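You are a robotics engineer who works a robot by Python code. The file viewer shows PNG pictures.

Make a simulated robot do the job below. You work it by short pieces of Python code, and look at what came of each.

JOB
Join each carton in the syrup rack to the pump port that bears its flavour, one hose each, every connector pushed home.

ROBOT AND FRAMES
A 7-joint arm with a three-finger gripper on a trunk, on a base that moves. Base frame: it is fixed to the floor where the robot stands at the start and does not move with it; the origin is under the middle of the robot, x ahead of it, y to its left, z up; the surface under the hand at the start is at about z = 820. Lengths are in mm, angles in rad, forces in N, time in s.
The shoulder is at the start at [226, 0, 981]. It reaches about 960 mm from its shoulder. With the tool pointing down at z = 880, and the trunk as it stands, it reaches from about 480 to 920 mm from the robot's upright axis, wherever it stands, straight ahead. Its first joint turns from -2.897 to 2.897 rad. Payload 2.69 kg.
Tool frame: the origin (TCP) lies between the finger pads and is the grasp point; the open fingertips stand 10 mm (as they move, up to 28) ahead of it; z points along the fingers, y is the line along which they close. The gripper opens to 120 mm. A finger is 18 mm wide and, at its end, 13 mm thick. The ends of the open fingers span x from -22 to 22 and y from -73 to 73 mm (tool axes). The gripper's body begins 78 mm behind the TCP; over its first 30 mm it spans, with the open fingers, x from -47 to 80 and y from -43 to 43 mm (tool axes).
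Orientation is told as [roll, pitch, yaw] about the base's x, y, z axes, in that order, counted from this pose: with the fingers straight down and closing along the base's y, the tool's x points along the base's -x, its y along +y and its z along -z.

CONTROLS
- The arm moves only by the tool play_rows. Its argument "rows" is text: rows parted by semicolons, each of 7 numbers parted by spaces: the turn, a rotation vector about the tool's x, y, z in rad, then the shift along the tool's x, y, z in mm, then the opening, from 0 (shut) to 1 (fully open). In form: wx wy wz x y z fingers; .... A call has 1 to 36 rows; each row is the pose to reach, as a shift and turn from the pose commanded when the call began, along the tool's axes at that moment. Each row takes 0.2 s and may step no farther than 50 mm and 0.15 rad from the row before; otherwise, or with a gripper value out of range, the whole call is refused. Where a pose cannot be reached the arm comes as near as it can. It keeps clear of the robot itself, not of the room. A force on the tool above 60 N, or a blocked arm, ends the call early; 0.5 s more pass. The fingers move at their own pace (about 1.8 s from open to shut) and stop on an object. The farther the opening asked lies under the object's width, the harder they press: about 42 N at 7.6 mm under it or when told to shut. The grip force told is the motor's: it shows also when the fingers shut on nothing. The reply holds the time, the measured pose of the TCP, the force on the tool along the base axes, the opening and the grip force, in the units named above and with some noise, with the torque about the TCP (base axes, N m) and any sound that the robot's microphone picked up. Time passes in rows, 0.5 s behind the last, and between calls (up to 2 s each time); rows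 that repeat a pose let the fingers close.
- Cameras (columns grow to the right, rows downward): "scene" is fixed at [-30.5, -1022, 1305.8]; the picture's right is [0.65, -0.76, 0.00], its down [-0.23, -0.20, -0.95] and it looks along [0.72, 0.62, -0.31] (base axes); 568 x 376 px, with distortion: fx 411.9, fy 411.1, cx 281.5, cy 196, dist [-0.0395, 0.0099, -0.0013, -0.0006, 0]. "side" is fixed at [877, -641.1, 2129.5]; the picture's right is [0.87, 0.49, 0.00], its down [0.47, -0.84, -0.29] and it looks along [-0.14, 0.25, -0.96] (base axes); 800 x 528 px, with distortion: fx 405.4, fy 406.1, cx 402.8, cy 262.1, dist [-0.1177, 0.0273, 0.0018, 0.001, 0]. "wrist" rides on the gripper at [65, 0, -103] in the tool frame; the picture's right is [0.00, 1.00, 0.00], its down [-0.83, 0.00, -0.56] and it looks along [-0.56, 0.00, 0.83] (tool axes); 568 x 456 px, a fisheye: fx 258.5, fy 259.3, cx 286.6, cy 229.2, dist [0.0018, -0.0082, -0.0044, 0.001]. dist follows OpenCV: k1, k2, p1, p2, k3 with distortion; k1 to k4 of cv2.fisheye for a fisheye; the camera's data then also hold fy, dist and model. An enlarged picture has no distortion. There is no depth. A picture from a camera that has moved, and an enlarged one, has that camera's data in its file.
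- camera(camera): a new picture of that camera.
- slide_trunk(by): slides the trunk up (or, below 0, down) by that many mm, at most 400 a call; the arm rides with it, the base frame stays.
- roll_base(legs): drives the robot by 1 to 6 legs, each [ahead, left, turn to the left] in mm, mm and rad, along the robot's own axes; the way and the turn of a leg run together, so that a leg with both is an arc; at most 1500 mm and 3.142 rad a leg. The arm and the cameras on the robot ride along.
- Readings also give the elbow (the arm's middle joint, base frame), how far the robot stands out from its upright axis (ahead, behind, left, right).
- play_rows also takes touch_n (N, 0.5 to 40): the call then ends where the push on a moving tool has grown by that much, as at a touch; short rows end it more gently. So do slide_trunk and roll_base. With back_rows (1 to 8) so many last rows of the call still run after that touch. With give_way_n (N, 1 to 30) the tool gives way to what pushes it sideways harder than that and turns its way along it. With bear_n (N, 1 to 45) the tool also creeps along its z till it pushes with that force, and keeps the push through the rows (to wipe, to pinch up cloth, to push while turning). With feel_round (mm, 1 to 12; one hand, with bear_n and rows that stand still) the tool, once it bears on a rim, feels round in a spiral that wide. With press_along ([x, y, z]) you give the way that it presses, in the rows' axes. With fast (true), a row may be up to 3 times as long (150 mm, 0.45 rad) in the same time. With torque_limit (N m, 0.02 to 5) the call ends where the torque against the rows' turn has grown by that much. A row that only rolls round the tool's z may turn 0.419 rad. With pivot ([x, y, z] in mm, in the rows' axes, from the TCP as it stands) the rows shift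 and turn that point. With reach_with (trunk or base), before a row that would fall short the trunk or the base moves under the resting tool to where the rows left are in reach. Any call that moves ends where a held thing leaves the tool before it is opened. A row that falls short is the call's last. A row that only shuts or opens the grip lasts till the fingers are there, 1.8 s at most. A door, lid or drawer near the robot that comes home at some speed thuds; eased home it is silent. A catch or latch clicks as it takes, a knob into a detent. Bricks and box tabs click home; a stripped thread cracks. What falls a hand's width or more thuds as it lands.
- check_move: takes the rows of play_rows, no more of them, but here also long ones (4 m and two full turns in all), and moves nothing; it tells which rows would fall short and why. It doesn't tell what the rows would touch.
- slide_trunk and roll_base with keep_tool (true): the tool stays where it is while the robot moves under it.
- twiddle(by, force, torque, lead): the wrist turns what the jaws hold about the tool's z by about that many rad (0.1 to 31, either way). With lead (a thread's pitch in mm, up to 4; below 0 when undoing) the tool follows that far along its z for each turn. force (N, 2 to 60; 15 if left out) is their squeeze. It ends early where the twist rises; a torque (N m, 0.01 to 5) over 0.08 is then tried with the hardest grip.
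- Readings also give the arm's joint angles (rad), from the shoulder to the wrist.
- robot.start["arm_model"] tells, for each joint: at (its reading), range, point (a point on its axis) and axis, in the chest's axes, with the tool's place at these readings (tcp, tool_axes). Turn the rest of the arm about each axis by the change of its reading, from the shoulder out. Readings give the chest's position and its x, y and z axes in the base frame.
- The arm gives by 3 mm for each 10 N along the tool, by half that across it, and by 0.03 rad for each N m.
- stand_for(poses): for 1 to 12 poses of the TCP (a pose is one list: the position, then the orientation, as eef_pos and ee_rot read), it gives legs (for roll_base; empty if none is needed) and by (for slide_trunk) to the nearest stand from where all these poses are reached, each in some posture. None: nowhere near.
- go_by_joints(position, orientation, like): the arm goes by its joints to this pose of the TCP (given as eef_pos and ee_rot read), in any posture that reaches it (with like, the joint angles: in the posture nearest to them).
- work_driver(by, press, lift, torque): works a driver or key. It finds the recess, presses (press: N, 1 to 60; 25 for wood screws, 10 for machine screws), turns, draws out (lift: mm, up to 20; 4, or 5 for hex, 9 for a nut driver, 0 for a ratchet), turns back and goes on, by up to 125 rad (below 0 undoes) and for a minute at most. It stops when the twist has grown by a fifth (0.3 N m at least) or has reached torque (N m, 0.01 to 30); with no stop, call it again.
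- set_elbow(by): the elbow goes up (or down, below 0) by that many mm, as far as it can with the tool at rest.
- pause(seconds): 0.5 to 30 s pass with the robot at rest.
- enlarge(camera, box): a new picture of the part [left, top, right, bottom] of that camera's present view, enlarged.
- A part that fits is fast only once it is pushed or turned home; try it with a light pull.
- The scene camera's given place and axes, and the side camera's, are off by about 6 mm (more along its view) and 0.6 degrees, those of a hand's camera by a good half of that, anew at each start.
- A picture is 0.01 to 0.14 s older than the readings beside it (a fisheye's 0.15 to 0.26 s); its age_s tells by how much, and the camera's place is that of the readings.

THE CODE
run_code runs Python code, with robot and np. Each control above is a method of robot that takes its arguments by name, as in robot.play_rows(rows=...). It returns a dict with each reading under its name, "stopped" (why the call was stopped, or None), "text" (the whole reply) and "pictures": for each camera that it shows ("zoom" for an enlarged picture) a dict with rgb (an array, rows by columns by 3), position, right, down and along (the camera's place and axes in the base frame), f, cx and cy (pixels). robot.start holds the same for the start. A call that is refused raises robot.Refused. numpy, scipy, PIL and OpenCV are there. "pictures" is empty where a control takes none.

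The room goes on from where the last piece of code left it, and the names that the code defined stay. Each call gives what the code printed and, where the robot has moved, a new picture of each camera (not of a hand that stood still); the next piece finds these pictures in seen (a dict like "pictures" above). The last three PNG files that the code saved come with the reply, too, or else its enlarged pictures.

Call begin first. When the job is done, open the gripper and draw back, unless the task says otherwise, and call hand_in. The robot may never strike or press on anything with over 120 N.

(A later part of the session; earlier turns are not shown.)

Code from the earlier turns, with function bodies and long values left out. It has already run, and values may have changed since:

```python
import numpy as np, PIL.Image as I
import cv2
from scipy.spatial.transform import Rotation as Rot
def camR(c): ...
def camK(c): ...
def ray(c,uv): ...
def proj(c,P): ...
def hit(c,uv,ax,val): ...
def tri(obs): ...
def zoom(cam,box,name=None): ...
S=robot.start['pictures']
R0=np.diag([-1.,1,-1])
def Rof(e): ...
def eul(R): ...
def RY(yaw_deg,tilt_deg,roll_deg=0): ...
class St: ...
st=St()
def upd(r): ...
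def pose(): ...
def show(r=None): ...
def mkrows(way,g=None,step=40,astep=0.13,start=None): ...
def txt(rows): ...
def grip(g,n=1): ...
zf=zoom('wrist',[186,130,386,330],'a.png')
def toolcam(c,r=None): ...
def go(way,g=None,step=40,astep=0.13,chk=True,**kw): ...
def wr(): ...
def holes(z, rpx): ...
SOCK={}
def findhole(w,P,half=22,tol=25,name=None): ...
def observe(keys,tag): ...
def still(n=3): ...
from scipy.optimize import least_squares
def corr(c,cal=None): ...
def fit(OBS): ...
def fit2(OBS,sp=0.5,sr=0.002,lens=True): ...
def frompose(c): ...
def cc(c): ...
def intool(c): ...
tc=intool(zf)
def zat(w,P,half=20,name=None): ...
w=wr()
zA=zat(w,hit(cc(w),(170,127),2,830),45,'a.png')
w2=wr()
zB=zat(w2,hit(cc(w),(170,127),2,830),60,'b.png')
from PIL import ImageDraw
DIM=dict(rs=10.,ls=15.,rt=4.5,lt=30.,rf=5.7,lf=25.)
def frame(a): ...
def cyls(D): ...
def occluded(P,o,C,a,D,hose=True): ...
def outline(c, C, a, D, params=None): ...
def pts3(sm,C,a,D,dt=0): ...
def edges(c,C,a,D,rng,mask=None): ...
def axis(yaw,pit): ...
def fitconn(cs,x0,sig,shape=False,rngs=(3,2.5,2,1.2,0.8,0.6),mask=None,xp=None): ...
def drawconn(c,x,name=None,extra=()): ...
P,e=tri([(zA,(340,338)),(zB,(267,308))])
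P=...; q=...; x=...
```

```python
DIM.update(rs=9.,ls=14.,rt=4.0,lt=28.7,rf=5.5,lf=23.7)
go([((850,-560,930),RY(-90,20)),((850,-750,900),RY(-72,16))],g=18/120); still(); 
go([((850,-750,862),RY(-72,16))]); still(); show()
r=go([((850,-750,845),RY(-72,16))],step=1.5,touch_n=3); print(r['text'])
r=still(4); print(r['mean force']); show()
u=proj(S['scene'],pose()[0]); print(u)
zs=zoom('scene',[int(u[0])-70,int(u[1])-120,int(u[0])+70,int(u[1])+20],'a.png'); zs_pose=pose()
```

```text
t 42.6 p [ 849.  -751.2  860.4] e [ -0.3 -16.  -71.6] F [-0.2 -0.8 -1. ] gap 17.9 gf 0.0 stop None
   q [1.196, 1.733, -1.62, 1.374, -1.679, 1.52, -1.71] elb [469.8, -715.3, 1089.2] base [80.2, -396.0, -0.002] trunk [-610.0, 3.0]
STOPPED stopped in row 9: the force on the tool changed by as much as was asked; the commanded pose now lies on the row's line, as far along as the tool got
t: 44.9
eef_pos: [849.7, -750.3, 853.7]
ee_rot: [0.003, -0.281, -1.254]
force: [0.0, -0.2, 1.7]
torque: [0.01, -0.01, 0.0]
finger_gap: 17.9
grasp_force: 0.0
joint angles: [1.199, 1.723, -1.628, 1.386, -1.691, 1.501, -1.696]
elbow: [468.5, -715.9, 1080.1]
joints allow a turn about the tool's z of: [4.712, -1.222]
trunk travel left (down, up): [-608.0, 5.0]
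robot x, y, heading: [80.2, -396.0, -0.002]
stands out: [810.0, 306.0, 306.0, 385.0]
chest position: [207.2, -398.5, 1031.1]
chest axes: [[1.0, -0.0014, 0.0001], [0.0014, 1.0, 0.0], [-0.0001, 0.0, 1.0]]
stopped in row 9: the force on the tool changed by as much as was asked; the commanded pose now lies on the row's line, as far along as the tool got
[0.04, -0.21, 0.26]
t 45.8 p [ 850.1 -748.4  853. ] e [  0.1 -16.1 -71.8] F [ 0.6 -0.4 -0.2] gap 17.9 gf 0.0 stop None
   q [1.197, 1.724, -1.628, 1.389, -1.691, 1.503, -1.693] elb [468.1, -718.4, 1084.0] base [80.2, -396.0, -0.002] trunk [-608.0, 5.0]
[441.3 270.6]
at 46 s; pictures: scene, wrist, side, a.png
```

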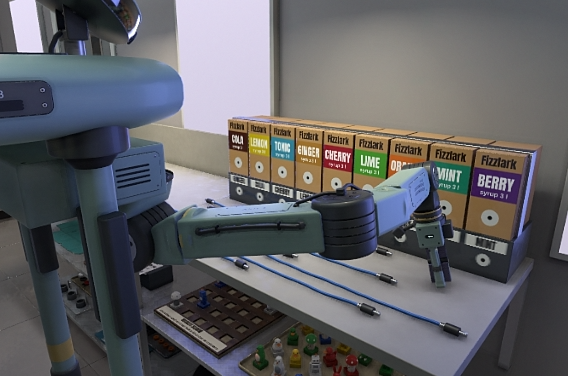

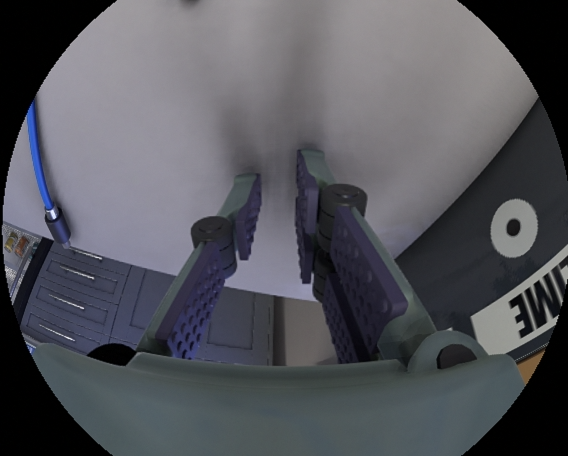

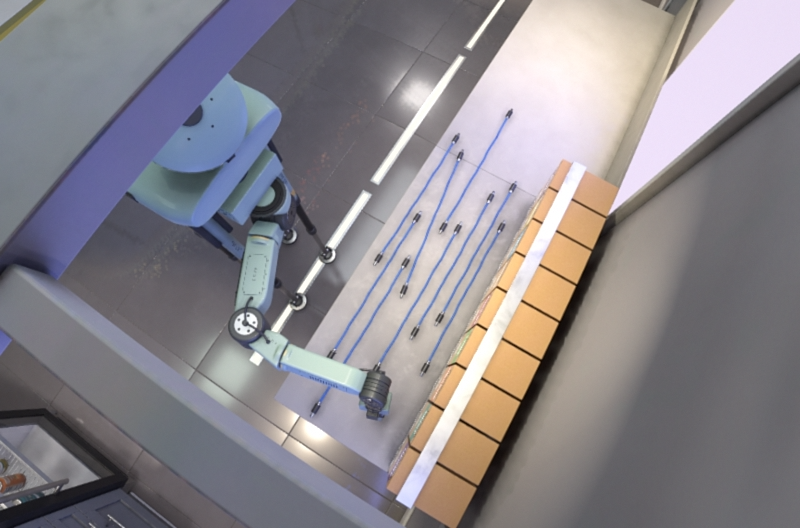

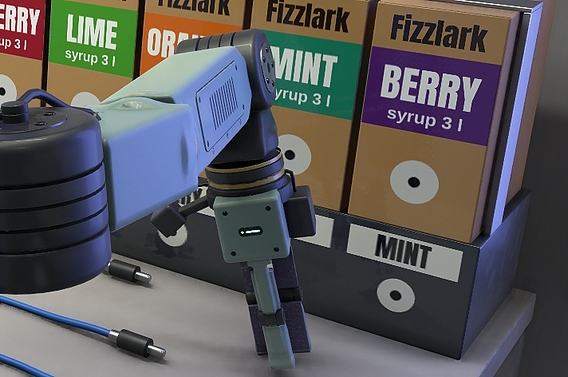

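```python
z=zoom('scene',[395,200,485,292],'a.png')
p,R=pose()
im=I.open('a.png').convert('RGB'); im=im.resize((im.width*2,im.height*2),I.BICUBIC); d=ImageDraw.Draw(im)
print(z['rgb'].shape)
def T(x,y,zz): return p+R@np.array([x,y,zz])
for P in [(-22,9,27.5),(22,9,27.5),(-9,-22,27.5),(9,-22,27.5),(-47,0,-78),(-47,0,-108),(0,0,-235),(65,0,-103)]:
    u=proj(z,T(*P))*2; d.ellipse([u[0]-3,u[1]-3,u[0]+3,u[1]+3],fill=(255,0,0)); print(P,u)
im.save('a.png')
```

```text
(377, 568, 3)
(-22, 9, 27.5) [676.8 643.5]
(22, 9, 27.5) [515.  652.9]
(-9, -22, 27.5) [625.3 697.7]
(9, -22, 27.5) [557.2 701.3]
(-47, 0, -78) [706.7 303.1]
(-47, 0, -108) [687.5 200.7]
(0, 0, -235) [ 419.5 -216.4]
(65, 0, -103) [272.  263.9]
at 46 s; pictures: a.png
```

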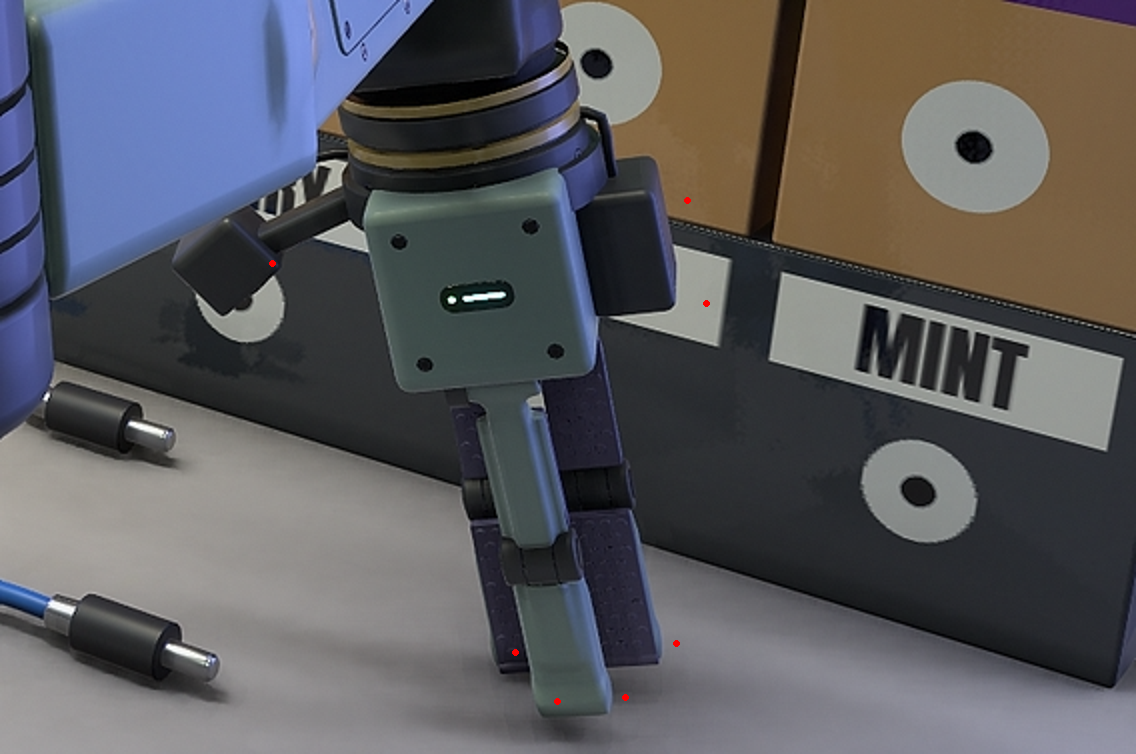

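```python
AM=robot.start['arm_model']
def fk(q,chest=None):
    chest=np.array(st.r['chest position']) if chest is None else chest
    R=np.eye(3);t=np.zeros(3);pts=[]
    for i in range(7):
        a=np.array(AM['axis'][i]);a=a/np.linalg.norm(a);p=np.array(AM['point'][i])
        pts.append(R@p+t+chest)
        Ri=Rot.from_rotvec(a*(q[i]-AM['at'][i])).as_matrix()
        t=t+R@(p-Ri@p);R=R@Ri
    return R@np.array(AM['tcp'])+t+chest,R@np.array(AM['tool_axes']).T,np.array(pts)
go([((850,-750,900),None),((720,-400,1050),RY(0,25))]); still(); show()
q=np.array(st.r['joint angles']); p,R,pts=fk(q); print(p,np.degrees(eul(R)),pts)
for q6 in (1.0,0.7,0.4):
    qq=q.copy();qq[5]=q6; p,R,_=fk(qq); print(q6,p,np.degrees(eul(R)))
qf=q+[0,0,0,0,np.pi,-2*q[5],np.pi]; p,R,_=fk(qf); print(qf.round(2).tolist(),p,np.degrees(eul(R)))
```

```text
t 49.6 p [ 719.9 -400.5 1047.8] e [  0.1 -24.9  -0.2] F [-0.5  0.  -0.4] gap 17.9 gf 0.0 stop None
   q [1.248, 1.936, -1.03, 2.197, -1.337, 1.548, -2.063] elb [439.2, -704.2, 1180.0] base [80.2, -396.0, -0.002] trunk [-608.0, 5.0]
[ 721.4 -400.2 1048.6] [  0.1 -24.9  -0. ] [[ 307.2 -398.5 1131.4]
 [ 307.2 -398.5 1031.4]
 [ 339.2 -494.1 1070. ]
 [ 440.5 -701.6 1177. ]
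 [ 515.  -616.3 1217.9]
 [ 622.2 -400.7 1262.1]
 [ 651.7 -400.5 1198.6]]
1.0 [ 759.4 -292.2 1104.5] [ 30.4 -39.1  -4.6]
0.7 [ 763.5 -244.8 1156.3] [ 50.3 -45.3 -11.7]
0.4 [ 754.9 -211.3 1217.6] [ 73.2 -49.1 -22.2]
[1.25, 1.94, -1.03, 2.2, 1.8, -1.55, 1.08] [ 721.4 -400.1 1048.5] [  0.1 -24.9  -0. ]
at 50 s; pictures: scene, wrist, side
```

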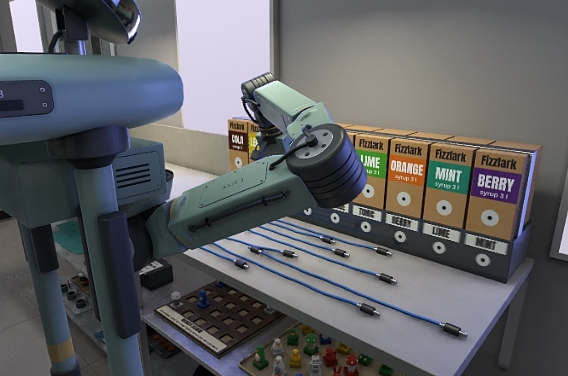

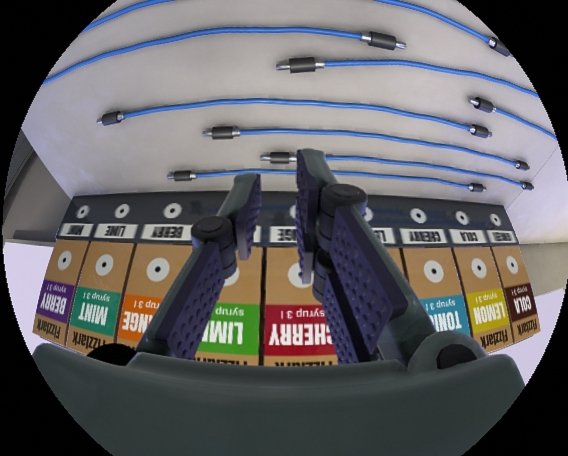

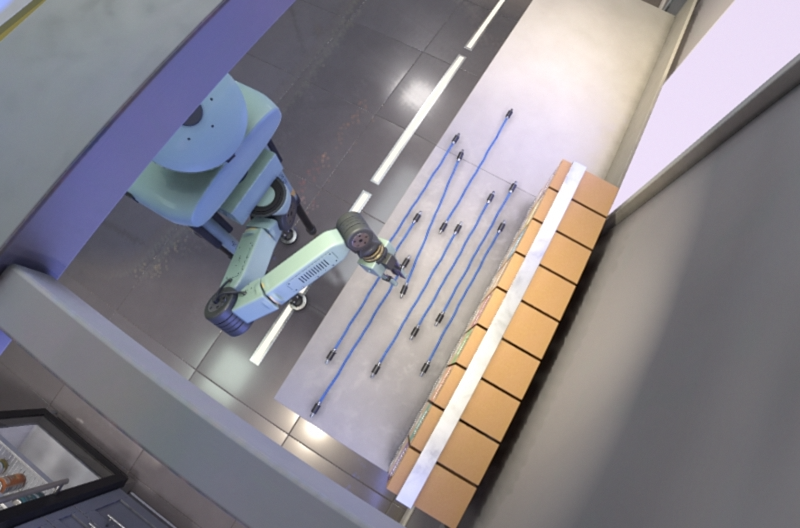

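```python
way=[]
for q6 in (1.2,0.9,0.6,0.35):
    qq=q.copy();qq[5]=q6; p,R,_=fk(qq); way.append((p,R))
go(way); show()
q1=np.array(st.r['joint angles']); qf=q1+[0,0,0,0,np.pi,-2*q1[5],np.pi]
p,R=pose()
try:
    r=upd(robot.go_by_joints(position=p.tolist(),orientation=eul(R).tolist(),like=qf.tolist())); print(r['text'])
except robot.Refused as e: print('refused',e)
```

```text
t 52.3 p [ 752.9 -205.7 1229.7] e [ 77.  -49.8 -24.2] F [0.1 0.6 0. ] gap 17.9 gf 0.1 stop None
   q [0.963, 1.562, -0.838, 2.194, -1.646, 0.819, -1.995] elb [533.7, -678.6, 1053.1] base [80.2, -396.0, -0.002] trunk [-608.0, 5.0]
t: 56.7
eef_pos: [752.5, -205.3, 1229.6]
ee_rot: [1.344, -0.873, -0.42]
force: [0.3, -0.8, -0.8]
torque: [0.0, -0.04, 0.02]
finger_gap: 17.9
grasp_force: 0.0
joint angles: [0.918, 1.497, -0.813, 2.206, 1.452, -0.881, 1.138]
elbow: [544.1, -669.4, 1037.1]
trunk travel left (down, up): [-608.0, 5.0]
robot x, y, heading: [80.2, -396.0, -0.002]
stands out: [706.0, 306.0, 306.0, 348.0]
chest position: [207.1, -397.7, 1039.6]
chest axes: [[1.0, -0.0015, 0.0001], [0.0015, 1.0, 0.0], [-0.0001, 0.0, 1.0]]
at 57 s; pictures: scene, wrist, side
```

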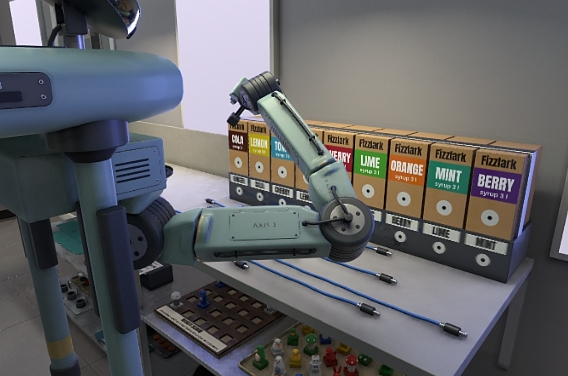

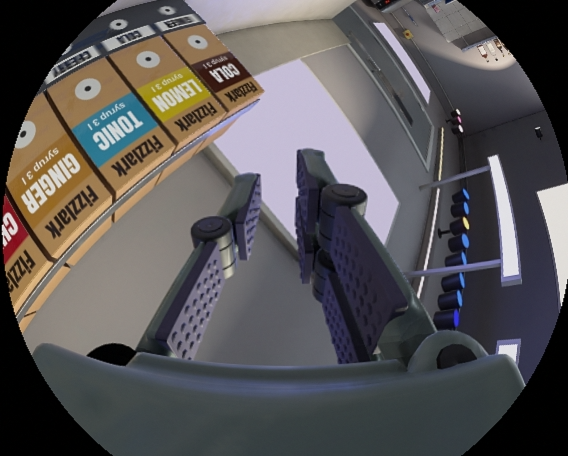

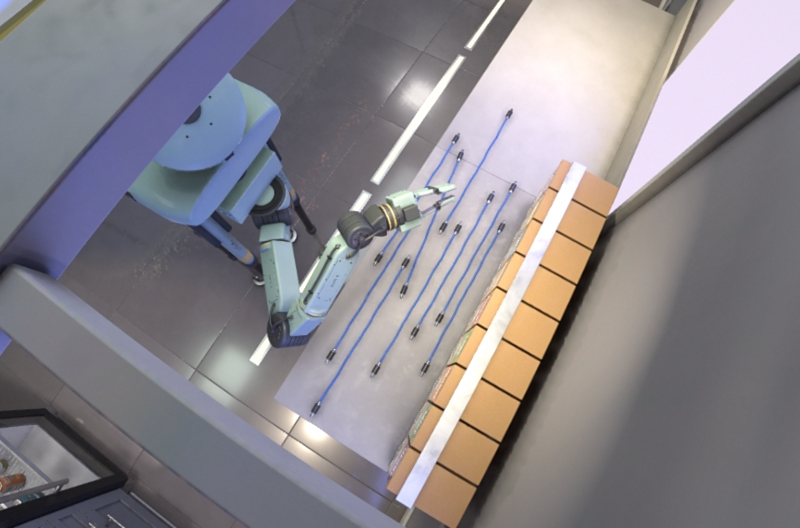

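```python
TILT=15.; ZT=820.7; ZC=ZT+9
def RG(yaw,t=None,rho=0):
    t=TILT if t is None else t
    return Rot.from_euler('ZXY',[yaw,rho,-t],degrees=True).as_matrix()@R0
# sleeve centre in the tool frame at a good pick
FC=14.0
def Ctool(t=None,f=None,drop=23.26):
    t=np.radians(TILT if t is None else t); f=FC if f is None else f
    return np.array([-f*np.cos(t)+drop*np.sin(t),0,f*np.sin(t)+drop*np.cos(t)])
print(Ctool())
go(way[::-1][1:]+[((720,-400,1050),RY(0,25))]); show()
r=upd(robot.roll_base(legs=[[20,480,0]])); show()
R=RG(89); C=np.array([895,135,ZC])
go([((780,100,1000),RG(45)),(C-R@Ctool()+[0,0,70],R)],g=34/120); still(); show()
```

```text
[-7.5  0.  26.1]
t 60.0 p [ 719.3 -399.9 1050.3] e [  0.2 -25.1  -0.5] F [0.1 1.2 0.2] gap 17.9 gf 0.1 stop None
   q [1.208, 1.862, -1.012, 2.211, 1.756, -1.618, 1.108] elb [455.9, -706.6, 1161.6] base [80.2, -396.0, -0.002] trunk [-616.0, -3.0]
t 64.3 p [ 739.9   85.5 1050.3] e [  0.2 -25.1  -0.3] F [-0.5  0.2  0.8] gap 17.9 gf 0.0 stop None
   q [1.208, 1.862, -1.012, 2.211, 1.754, -1.618, 1.108] elb [475.8, -219.1, 1157.8] base [99.9, 84.4, 0.003] trunk [-616.0, -2.0]
t 67.9 p [894.7 120.4 925.7] e [ -0.2 -15.   89.2] F [-0.1  0.5 -0.6] gap 34.0 gf 0.0 stop None
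   q [0.761, 1.553, -1.253, 1.484, 1.717, -1.703, -0.798] elb [611.8, -138.2, 1044.5] base [99.8, 84.3, 0.003] trunk [-616.0, -2.0]
at 68 s; pictures: scene, wrist, side
```

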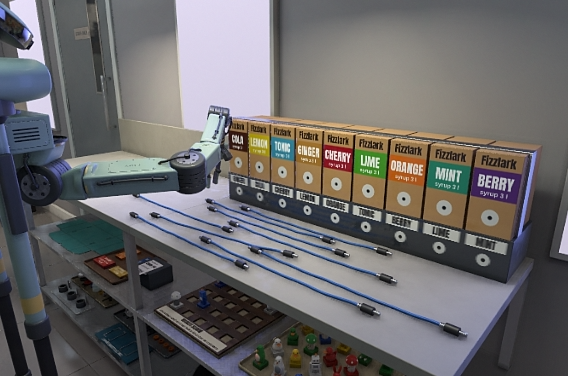

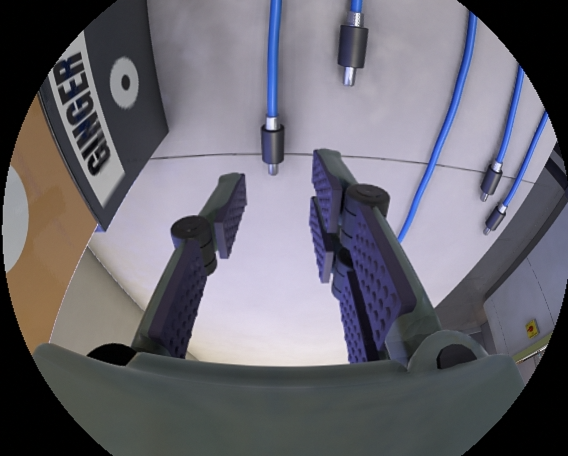

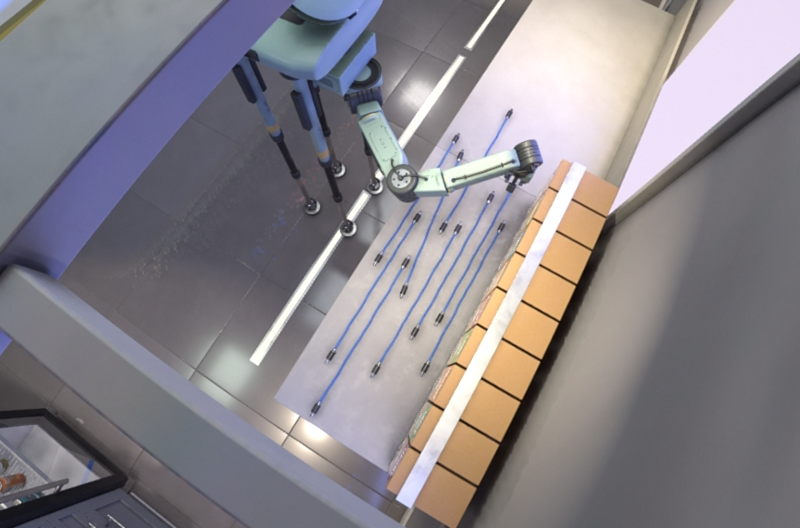

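```python
def samp(im,uv): return cv2.remap(im,uv[None,:,0].astype(np.float32),uv[None,:,1].astype(np.float32),cv2.INTER_LINEAR,borderMode=cv2.BORDER_REPLICATE)[0]
def pin(c,P):
    Q=(P-c['position'])@camR(c).T
    return np.stack([c['cx']+c['f']*Q[...,0]/Q[...,2],c['cy']+c['f']*Q[...,1]/Q[...,2]],-1)
def coarse(c,C,yaw,pit=0.,span=10,dyaw=12,step=0.7):
    im=c['rgb'].astype(np.float32); g=np.log(cv2.GaussianBlur(im.mean(2),(0,0),1.2)+12)
    blue=cv2.GaussianBlur(np.clip((im[...,2]-im[...,0])/(im[...,2]+10),0,.5),(0,0),2)
    best=(-9,)
    for dy in np.arange(-dyaw,dyaw+.1,3):
        a=axis(yaw+np.radians(dy),pit)
        Di=dict(DIM,rs=8.2,ls=13.2); Do=dict(DIM,rs=9.8,ls=14.9)
        sm=outline(c,C,a,DIM); sm=sm[sm[:,0]==0]; sm=sm[~occluded(pts3(sm,C,a,DIM),c['position'],C,a,DIM)]
        Pi=pts3(sm,C,a,Di);Po=pts3(sm,C,a,Do); Ph=C+np.outer([-34,-38,-42],a)
        gx=np.arange(-span,span+.1,step); G=np.array([(i,j,0) for i in gx for j in gx])
        def S_(im,P): 
            u=pin(c,P[None]+G[:,None]).astype(np.float32); return cv2.remap(im,u[...,0],u[...,1],cv2.INTER_LINEAR,borderMode=cv2.BORDER_REPLICATE)
        vi=S_(g,Pi); d=np.clip(S_(g,Po)-vi,-.3,.45); e=sm[:,2]==1
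        sc=d[:,~e].mean(1)+d[:,e].mean(1)*0.7-np.clip(vi-np.log(95),0,1).mean(1)+0.4*S_(blue,Ph).mean(1)
        i=sc.argmax()
        if sc[i]>best[0]: best=(sc[i],C+G[i],yaw+np.radians(dy))
    return best
def locate(C,yawdeg,span=10,half=55,name='a.png',dyaw=12,zc=None):
    C=np.array([C[0],C[1],ZC if zc is None else zc],float); w=wr(); z=zat(w,C,half)
    sc,C1,y1=coarse(z,C,np.radians(yawdeg),span=span,dyaw=dyaw)
    x,q=fitconn([z],np.r_[C1,y1,0],[2,2,.01,.1,.001],rngs=(1.0,.8,.6))
    if name: drawconn(z,x,name)
    print('conn',x[:3],'yaw %.1f'%np.degrees(x[3]),'score %.2f'%sc,q)
    st.z=z
    return x[:3],np.degrees(x[3])
r=upd(robot.set_elbow(by=80)); show()
C,yw=locate((895,135),89)
```

```text
t 69.0 p [896.3 120.6 925. ] e [ -0.2 -15.   89.2] F [ 0.1 -0.5  1. ] gap 34.0 gf 0.0 stop None
   q [0.805, 1.819, -1.543, 1.478, 2.012, -1.45, -0.876] elb [595.0, -138.3, 1130.2] base [99.8, 84.3, 0.003] trunk [-616.0, -2.0]
conn [902.2 139.4 829.7] yaw 88.6 score 0.90 (87, 0.8850574712643678)
at 69 s; pictures: scene, wrist, side, a.png
```

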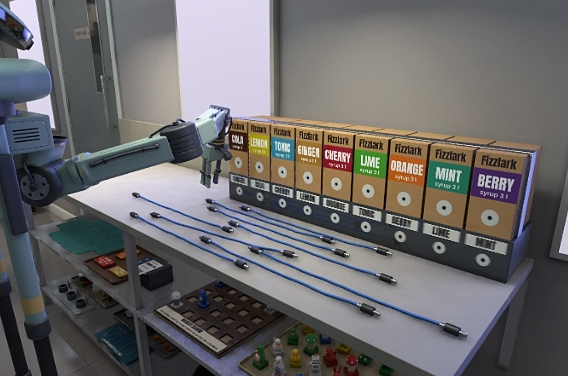

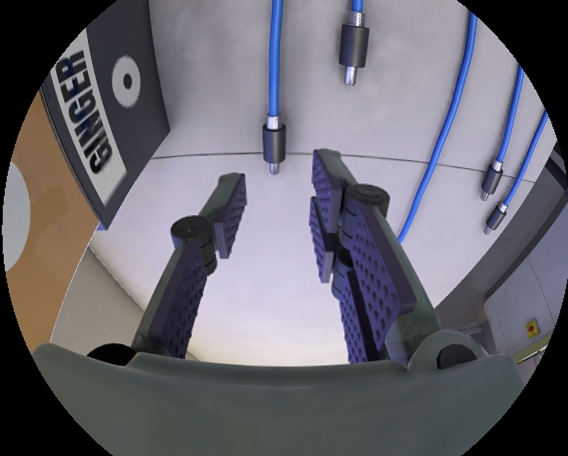

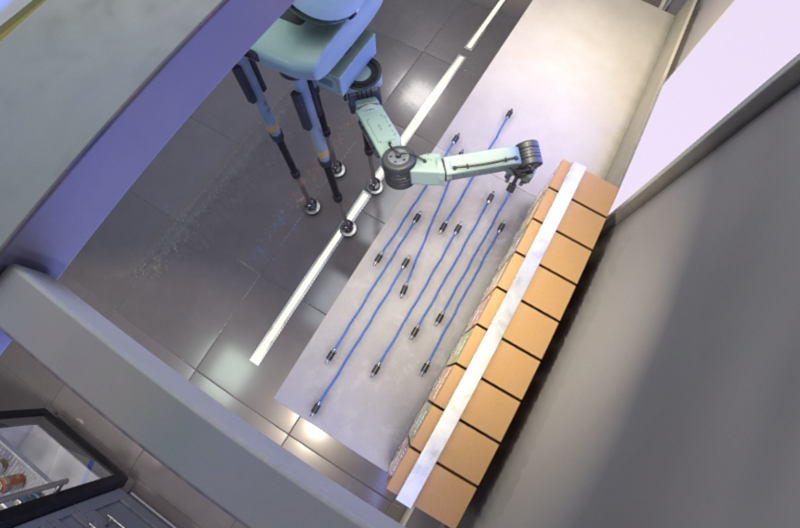

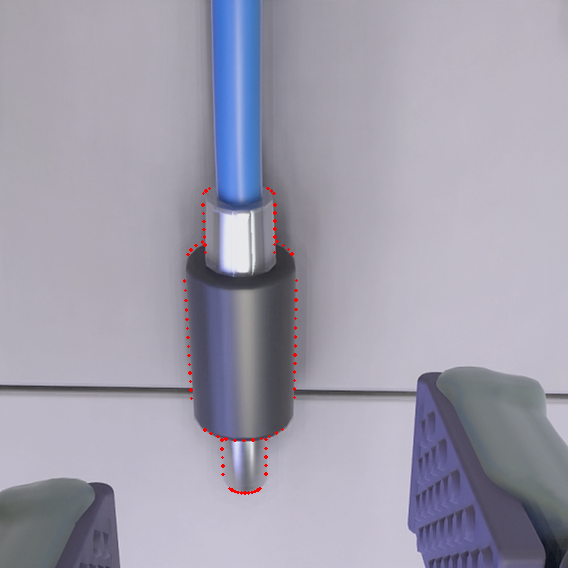

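```python
def settle(P,R,tol=0.4,n=3):
    for i in range(n):
        p,Q=pose(); e=np.linalg.norm(p-P); ea=np.degrees(np.linalg.norm(Rot.from_matrix(Q.T@R).as_rotvec()))
        if e<tol and ea<0.4: break
        rows=mkrows([(P,R)]); upd(robot.play_rows(rows=txt(rows+rows[-1:])))
def lower(C,yw,rho=0,name='a.png'):
    R=RG(yw,rho=rho); Pg=C-R@Ctool()
    go([(Pg+[0,0,25],R),(Pg+[0,0,7],R)],step=15); still(2)
    C,yw=locate(C,yw,span=4,half=60,dyaw=3,name=name)
    R=RG(yw,rho=rho); Pg=C-R@Ctool()
    settle(Pg+[0,0,4],R,n=2)
    r=go([(Pg+[0,0,-4],R)],step=1.0,touch_n=3,chk=False) 
    r=still(3); print('after touch',pose()[0],'aim',Pg,'F',r['mean force'])
    return C,yw,Pg,R
_go=go
def go(way,g=None,step=40,astep=0.13,chk=True,**kw):
    if g is not None: st.g=g
    rows=mkrows(way,step=step,astep=astep)
    assert len(rows)<=36,len(rows)
    if chk:
        c=robot.check_move(rows=txt(rows))
        if 'every row is in reach' not in c['text']: raise RuntimeError(c['text'])
    r=upd(robot.play_rows(rows=txt(rows),**kw))
    if r['stopped']:
        print('STOPPED',r['stopped'][:110])
        if not kw: raise RuntimeError(r['text'])
    return r
C,yw,Pg,R=lower(C,yw); show()
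C2,_=locate(C,yw,span=3,half=60,dyaw=3,name='b.png'); p,Q=pose(); print('in tool',Q.T@(C2-p),Ctool())
```

```text
conn [901.2 139.7 829.7] yaw 88.4 score 0.81 (80, 0.8)
STOPPED stopped in row 7: the force on the tool changed by as much as was asked; the commanded pose now lies on the ro
after touch [901.7 124.6 854.8] aim [900.8 125.7 853. ] F [0.11, -0.31, -0.09]
t 75.8 p [901.7 124.6 854.8] e [  0.1 -14.8  88.2] F [ 0.6  0.2 -0.4] gap 34.0 gf 0.0 stop None
   q [0.791, 1.733, -1.63, 1.503, 1.934, -1.354, -0.862] elb [599.7, -140.7, 1094.9] base [99.8, 84.3, 0.003] trunk [-614.0, -1.0]
conn [902.8 140.9 829.7] yaw 88.4 score 0.83 (80, 0.85)
in tool [-9.3 -0.6 28.4] [-7.5  0.  26.1]
at 76 s; pictures: scene, wrist, side, a.png, b.png
```

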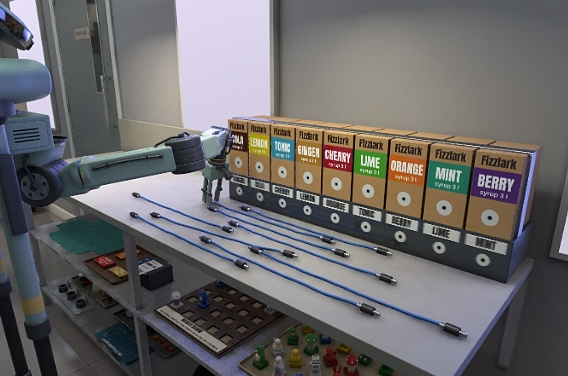

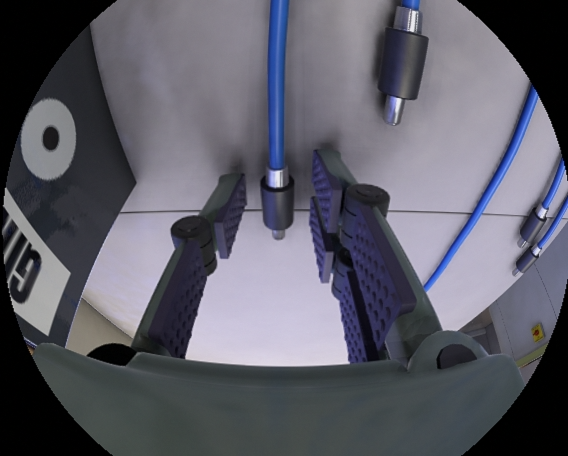

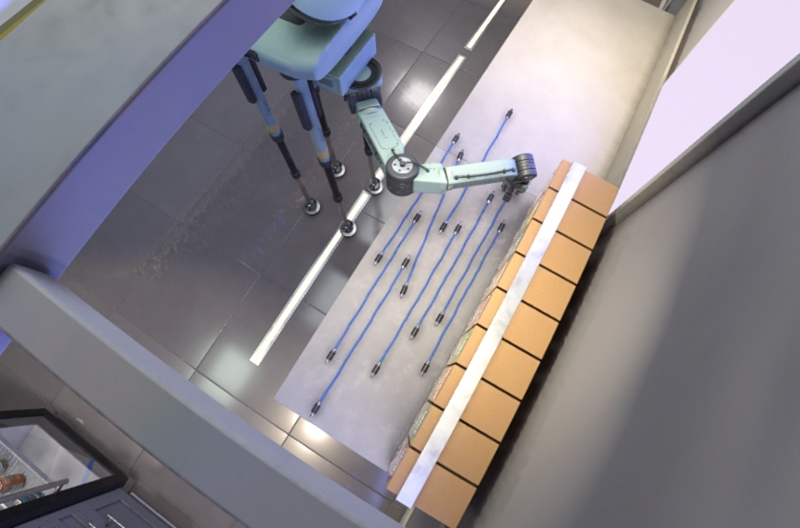

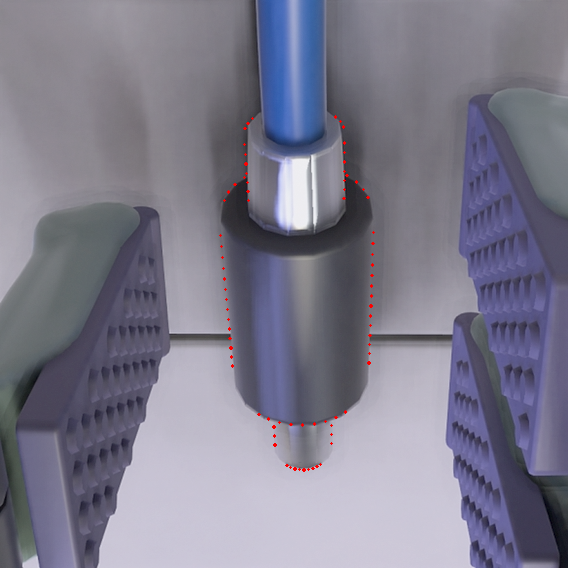

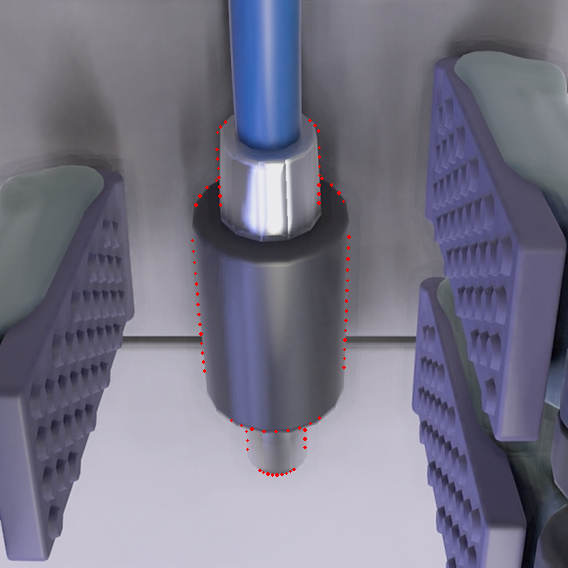

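```python
zraw=dict(st.z); tcz=intool(zraw)
pts=[((437,57),22,17),((426,222),4,17),((421,279),-4,17),((414,433),-22,17),((119,167),9,-17),((134,320),-9,-17)]
for u,x_,y_ in pts: print(u,hit(tcz,u,0,x_),hit(tcz,u,2,27.5))
def res(o):
    c=dict(tcz); c['position']=o
    return np.concatenate([proj(c,np.array([x_,y_,27.5]))-u for u,x_,y_ in pts])
s=least_squares(res,tcz['position']); print(tcz['position'],s.x,res(s.x))
for i in range(3):
    p,Q=pose(); upd(robot.play_rows(rows=txt([np.r_[0,0,0,Q.T@[0,0,-0.7],st.g]]*4))); print(pose()[0],st.r['mean force'])
    if st.r['mean force'][2]>1.5: break
```

```text
(437, 57) [22.  16.8 23.1] [20.8 17.3 27.5]
(426, 222) [ 4.  16.8 22.5] [ 1.9 17.3 27.5]
(421, 279) [-4.  16.9 24.6] [-5.4 17.2 27.5]
(414, 433) [-22.   16.7  19.2] [-27.6  17.7  27.5]
(119, 167) [  9.  -17.3  25.4] [  8.2 -17.7  27.5]
(134, 320) [ -9.  -16.7  23.2] [-11.3 -17.5  27.5]
[ 55.5   3.7 -96.9] [ 55.    3.8 -91.2] [  2.4  -1.2   2.   -1.4   2.5   6.8   0.3 -15.2  -2.7   7.7  -4.7   2. ]
[901.8 124.6 854.8] [-0.09, -0.08, 0.3]
[900.4 124.2 855.1] [0.0, 0.32, 0.14]
[900.6 126.1 853.5] [-0.16, -0.16, 0.15]
at 79 s; pictures: scene, wrist, side
```

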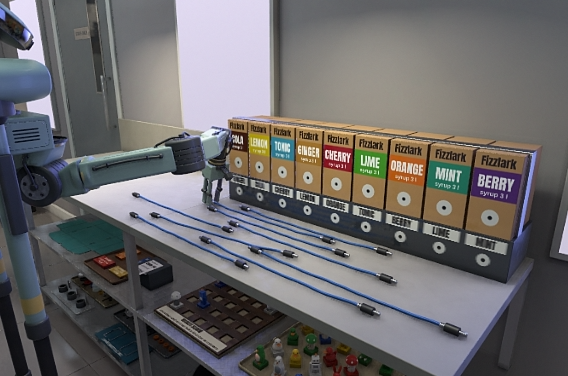

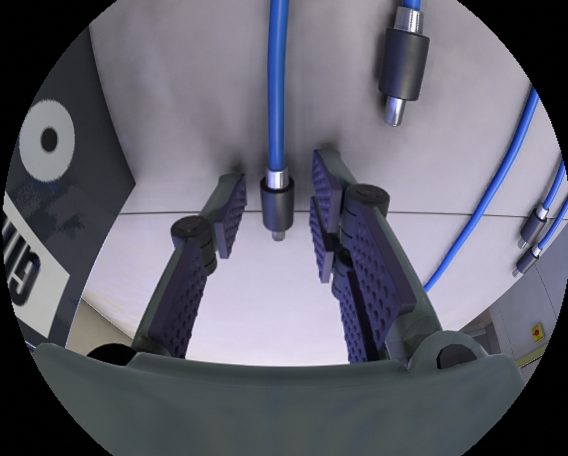

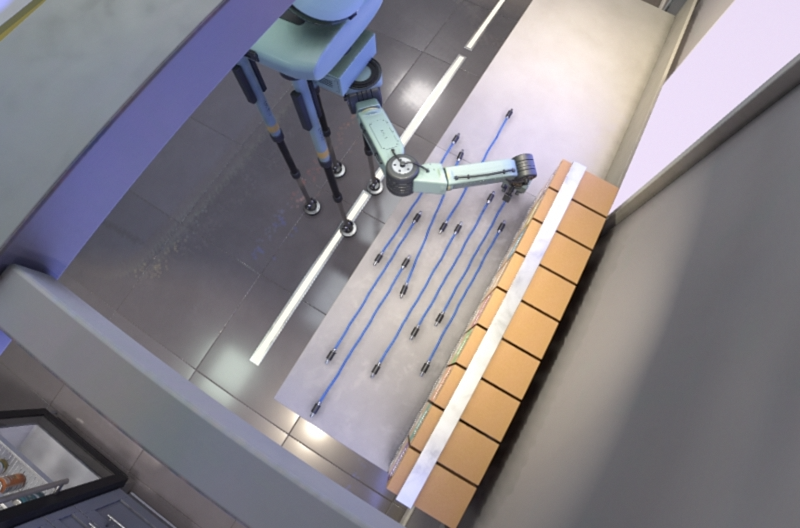

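```python
def bear(dirw,n,rows=5,**kw):
    p,Q=pose(); d=Q.T@np.array(dirw,float)
    r=upd(robot.play_rows(rows=txt([[0,0,0,0,0,0,st.g]]*rows),bear_n=n,press_along=d.tolist(),**kw)); return r
r=bear([0,0,-1],3); print(r['text'])
r=still(3); show(); print(r['mean force'],r['torque'])
C2,_=locate(C,yw,span=3,half=60,dyaw=3,name='b.png'); p,Q=pose(); print('in tool',Q.T@(C2-p),Ctool())
x,q=fitconn([st.z],np.r_[C2,np.radians(yw),0],[3,3,5,.1,.001],rngs=(1.0,.8,.6)); print(x[:5],q,Q.T@(x[:3]-p))
x,q=fitconn([st.z],np.r_[C2,np.radians(yw),0],[3,3,5,.1,.1],rngs=(1.0,.8,.6)); print(x[:3],np.degrees(x[3:5]),q,Q.T@(x[:3]-p)); drawconn(st.z,x,'a.png')
```

```text
t: 79.7
eef_pos: [900.7, 126.1, 853.4]
ee_rot: [0.004, -0.258, 1.537]
force: [0.1, -0.4, 3.3]
mean force: [0.07, 0.19, 2.74]
torque: [-0.03, 0.06, 0.01]
finger_gap: 34.0
grasp_force: 0.1
joint angles: [0.789, 1.73, -1.63, 1.501, 1.93, -1.354, -0.862]
elbow: [603.9, -136.4, 1091.8]
joints allow a turn about the tool's z of: [4.189, -2.094]
trunk travel left (down, up): [-614.0, -1.0]
robot x, y, heading: [99.8, 84.3, 0.003]
stands out: [850.0, 306.0, 306.0, 306.0]
chest position: [226.7, 86.7, 1037.9]
chest axes: [[1.0, -0.0008, 0.0001], [0.0008, 1.0, 0.0], [-0.0001, 0.0, 1.0]]
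t 80.4 p [900.6 126.1 853.4] e [  0.2 -14.7  88.1] F [0.3 0.6 1.6] gap 34.0 gf 0.0 stop None
   q [0.789, 1.73, -1.63, 1.501, 1.93, -1.354, -0.862] elb [601.8, -139.6, 1091.6] base [99.8, 84.3, 0.003] trunk [-614.0, -1.0]
[0.23, 0.36, 2.48] [-0.08, 0.06, -0.01]
conn [901.6 142.1 829.7] yaw 88.4 score 0.81 (80, 0.85)
in tool [-9.5 -0.6 27. ] [-7.5  0.  26.1]
[901.7 142.8 829.    1.5   0. ] (80, 0.9625) [-9.9 -0.7 27.9]
[901.7 142.8 828.9] [88.4  0.1] (80, 0.925) [-10.   -0.6  28. ]
at 80 s; pictures: scene, wrist, side, b.png, a.png
```

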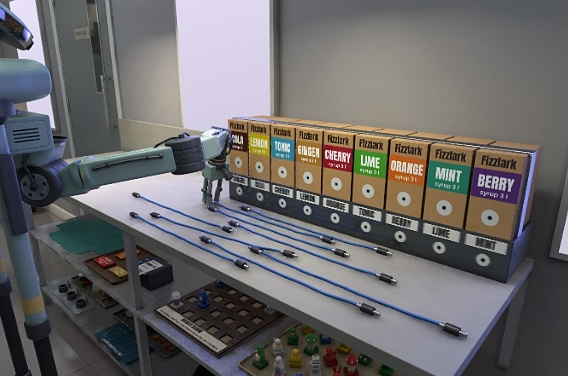

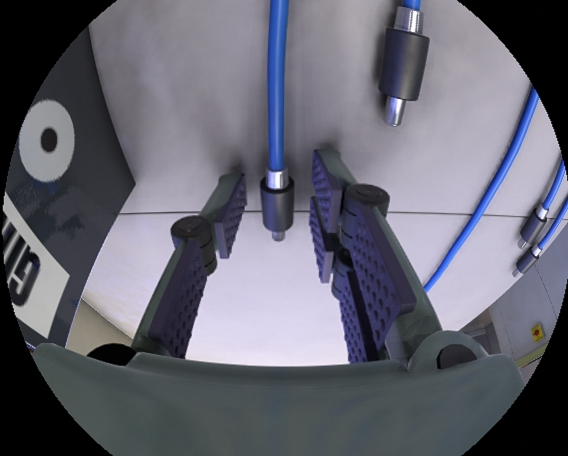

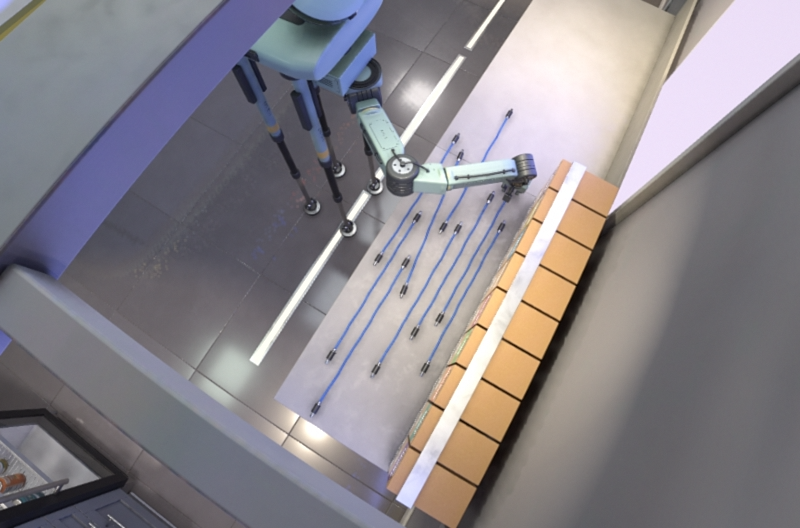

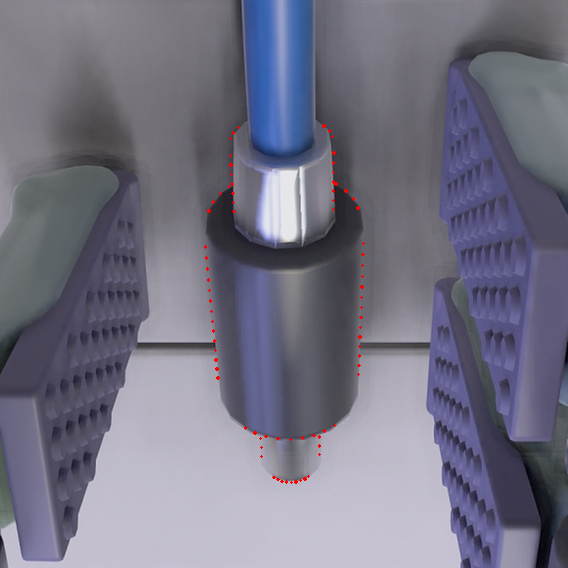

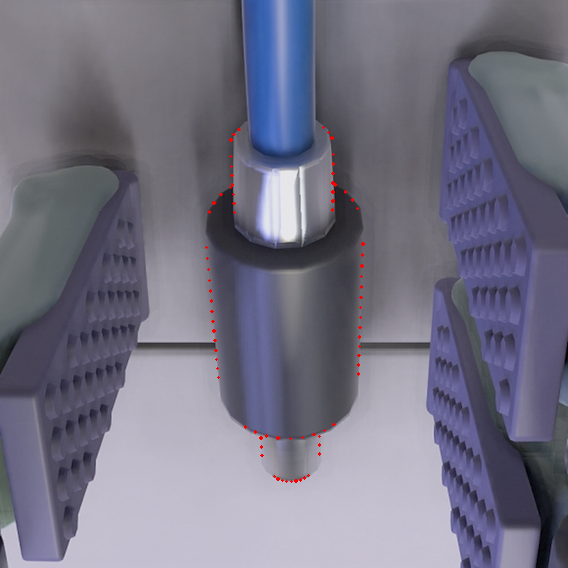

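```python
def inhand(x0=None,name='a.png',sig=(3,1,3,.05,.2)):
    w=wr(); p,Q=pose()
    Ct=Ctool() if x0 is None else x0[0]; at=np.array([-np.cos(np.radians(TILT)),0,np.sin(np.radians(TILT))]) if x0 is None else x0[1]
    z=zat(w,p+Q@(Ct+at*5),55); st.z=z
    # work in a level frame: forward, left, up about the TCP at the pick tilt
    L=RG(0)@Q.T; zl=dict(z); zl['position']=L@(z['position']-p)
    for k in('right','down','along'): zl[k]=L@z[k]
    C0=RG(0)@Ct; a0=RG(0)@at; best=None
    for df in(-3,-1.5,0,1.5,3):
        x,q=fitconn([zl],np.r_[C0+[df,0,0],np.arctan2(a0[1],a0[0]),np.arcsin(a0[2])],sig,rngs=(1.2,.9,.6),xp=np.r_[C0,np.arctan2(a0[1],a0[0]),np.arcsin(a0[2])])
        if best is None or q[0]*q[1]>best[1][0]*best[1][1]: best=(x,q)
    x,q=best; drawconn(zl,x,name); st.zl=zl
    print('in hand (fwd,left,up)',x[:3],'yaw,pitch',np.degrees(x[3:5]),q,'gap',st.r['finger_gap'],'gf',st.r['grasp_force'])
    st.C=RG(0).T@x[:3]; st.a=RG(0).T@axis(*x[3:5]); return x
r=grip(0.07,2); show(); print(r.get('mean force'))
x=inhand(name='a.png')
p,Q=pose(); go([(p+[0,0,10],None),(p+[0,10,60],None)],step=12); still(); show(); print(st.r['mean force'])
x=inhand(name='b.png')
```

```text
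t 81.6 p [901.1 125.5 853.5] e [  0.2 -14.7  88.1] F [-1.4  0.5  1.1] gap 17.8 gf 36.6 stop None
   q [0.789, 1.73, -1.632, 1.501, 1.93, -1.354, -0.862] elb [601.8, -139.6, 1091.6] base [99.8, 84.3, 0.003] trunk [-614.0, -1.0]
[-0.74, -0.03, 1.86]
in hand (fwd,left,up) [ 16.4  -0.1 -22.8] yaw,pitch [ 0.2 -0.4] (80, 0.9125) gap 17.8 gf 36.6
t 83.9 p [899.3 134.3 911.2] e [  0.2 -14.8  88. ] F [ 0.8 -0.3  0.1] gap 17.8 gf 36.9 stop None
   q [0.771, 1.798, -1.557, 1.473, 1.988, -1.435, -0.841] elb [604.2, -133.5, 1118.1] base [99.8, 84.3, 0.003] trunk [-614.0, -1.0]
[0.13, -0.44, -0.25]
in hand (fwd,left,up) [ 16.4  -0.1 -22.8] yaw,pitch [ 0.3 -0.1] (80, 0.925) gap 17.8 gf 36.9
at 84 s; pictures: scene, wrist, side, a.png, b.png
```

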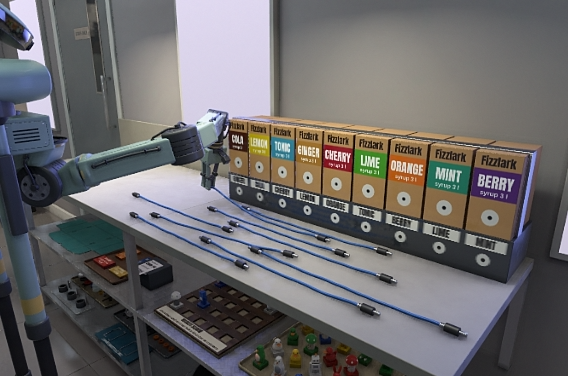

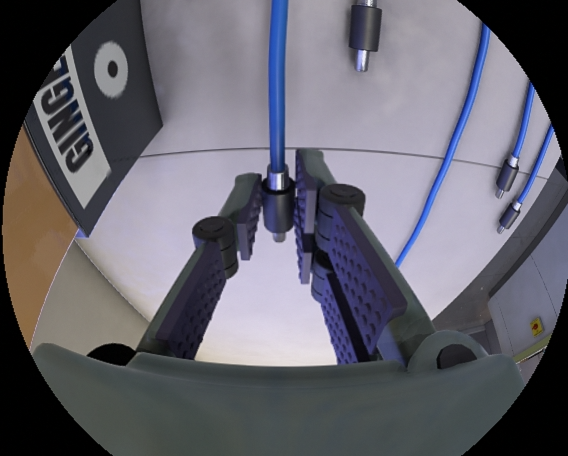

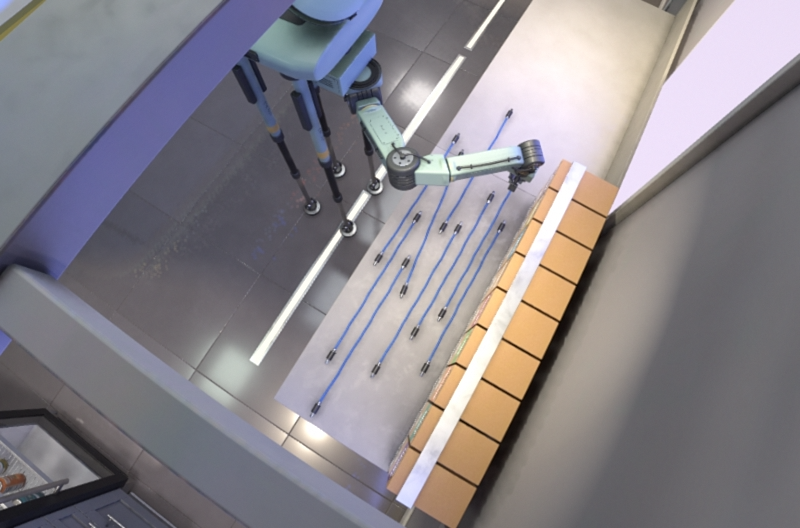

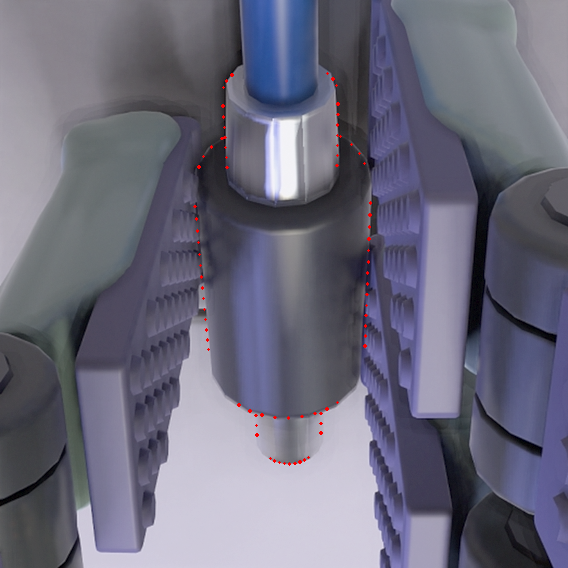

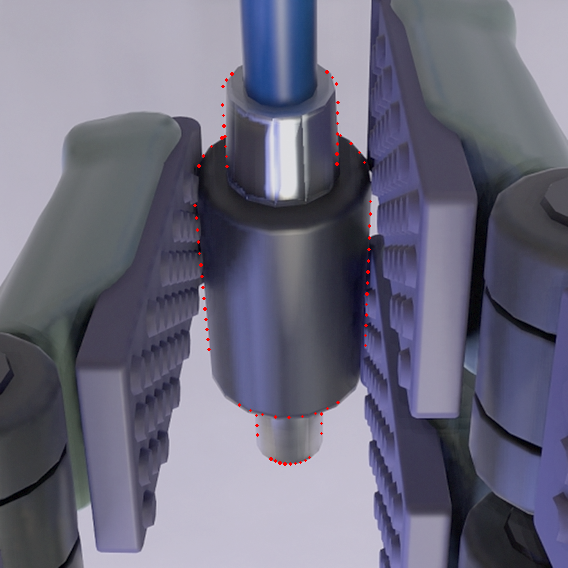

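```python
go([((895,200,1010),None)]); still(); print(st.r['mean force'],st.r['torque'])
x=inhand(name='a.png')
z=zoom('scene',[170,140,350,260],'b.png')
```

```text
[0.0, 0.06, -0.29] [-0.01, 0.0, -0.01]
in hand (fwd,left,up) [ 16.4  -0.1 -22.8] yaw,pitch [ 0.3 -0.2] (80, 0.9375) gap 17.8 gf 36.5
at 86 s; pictures: scene, wrist, side, a.png, b.png
```

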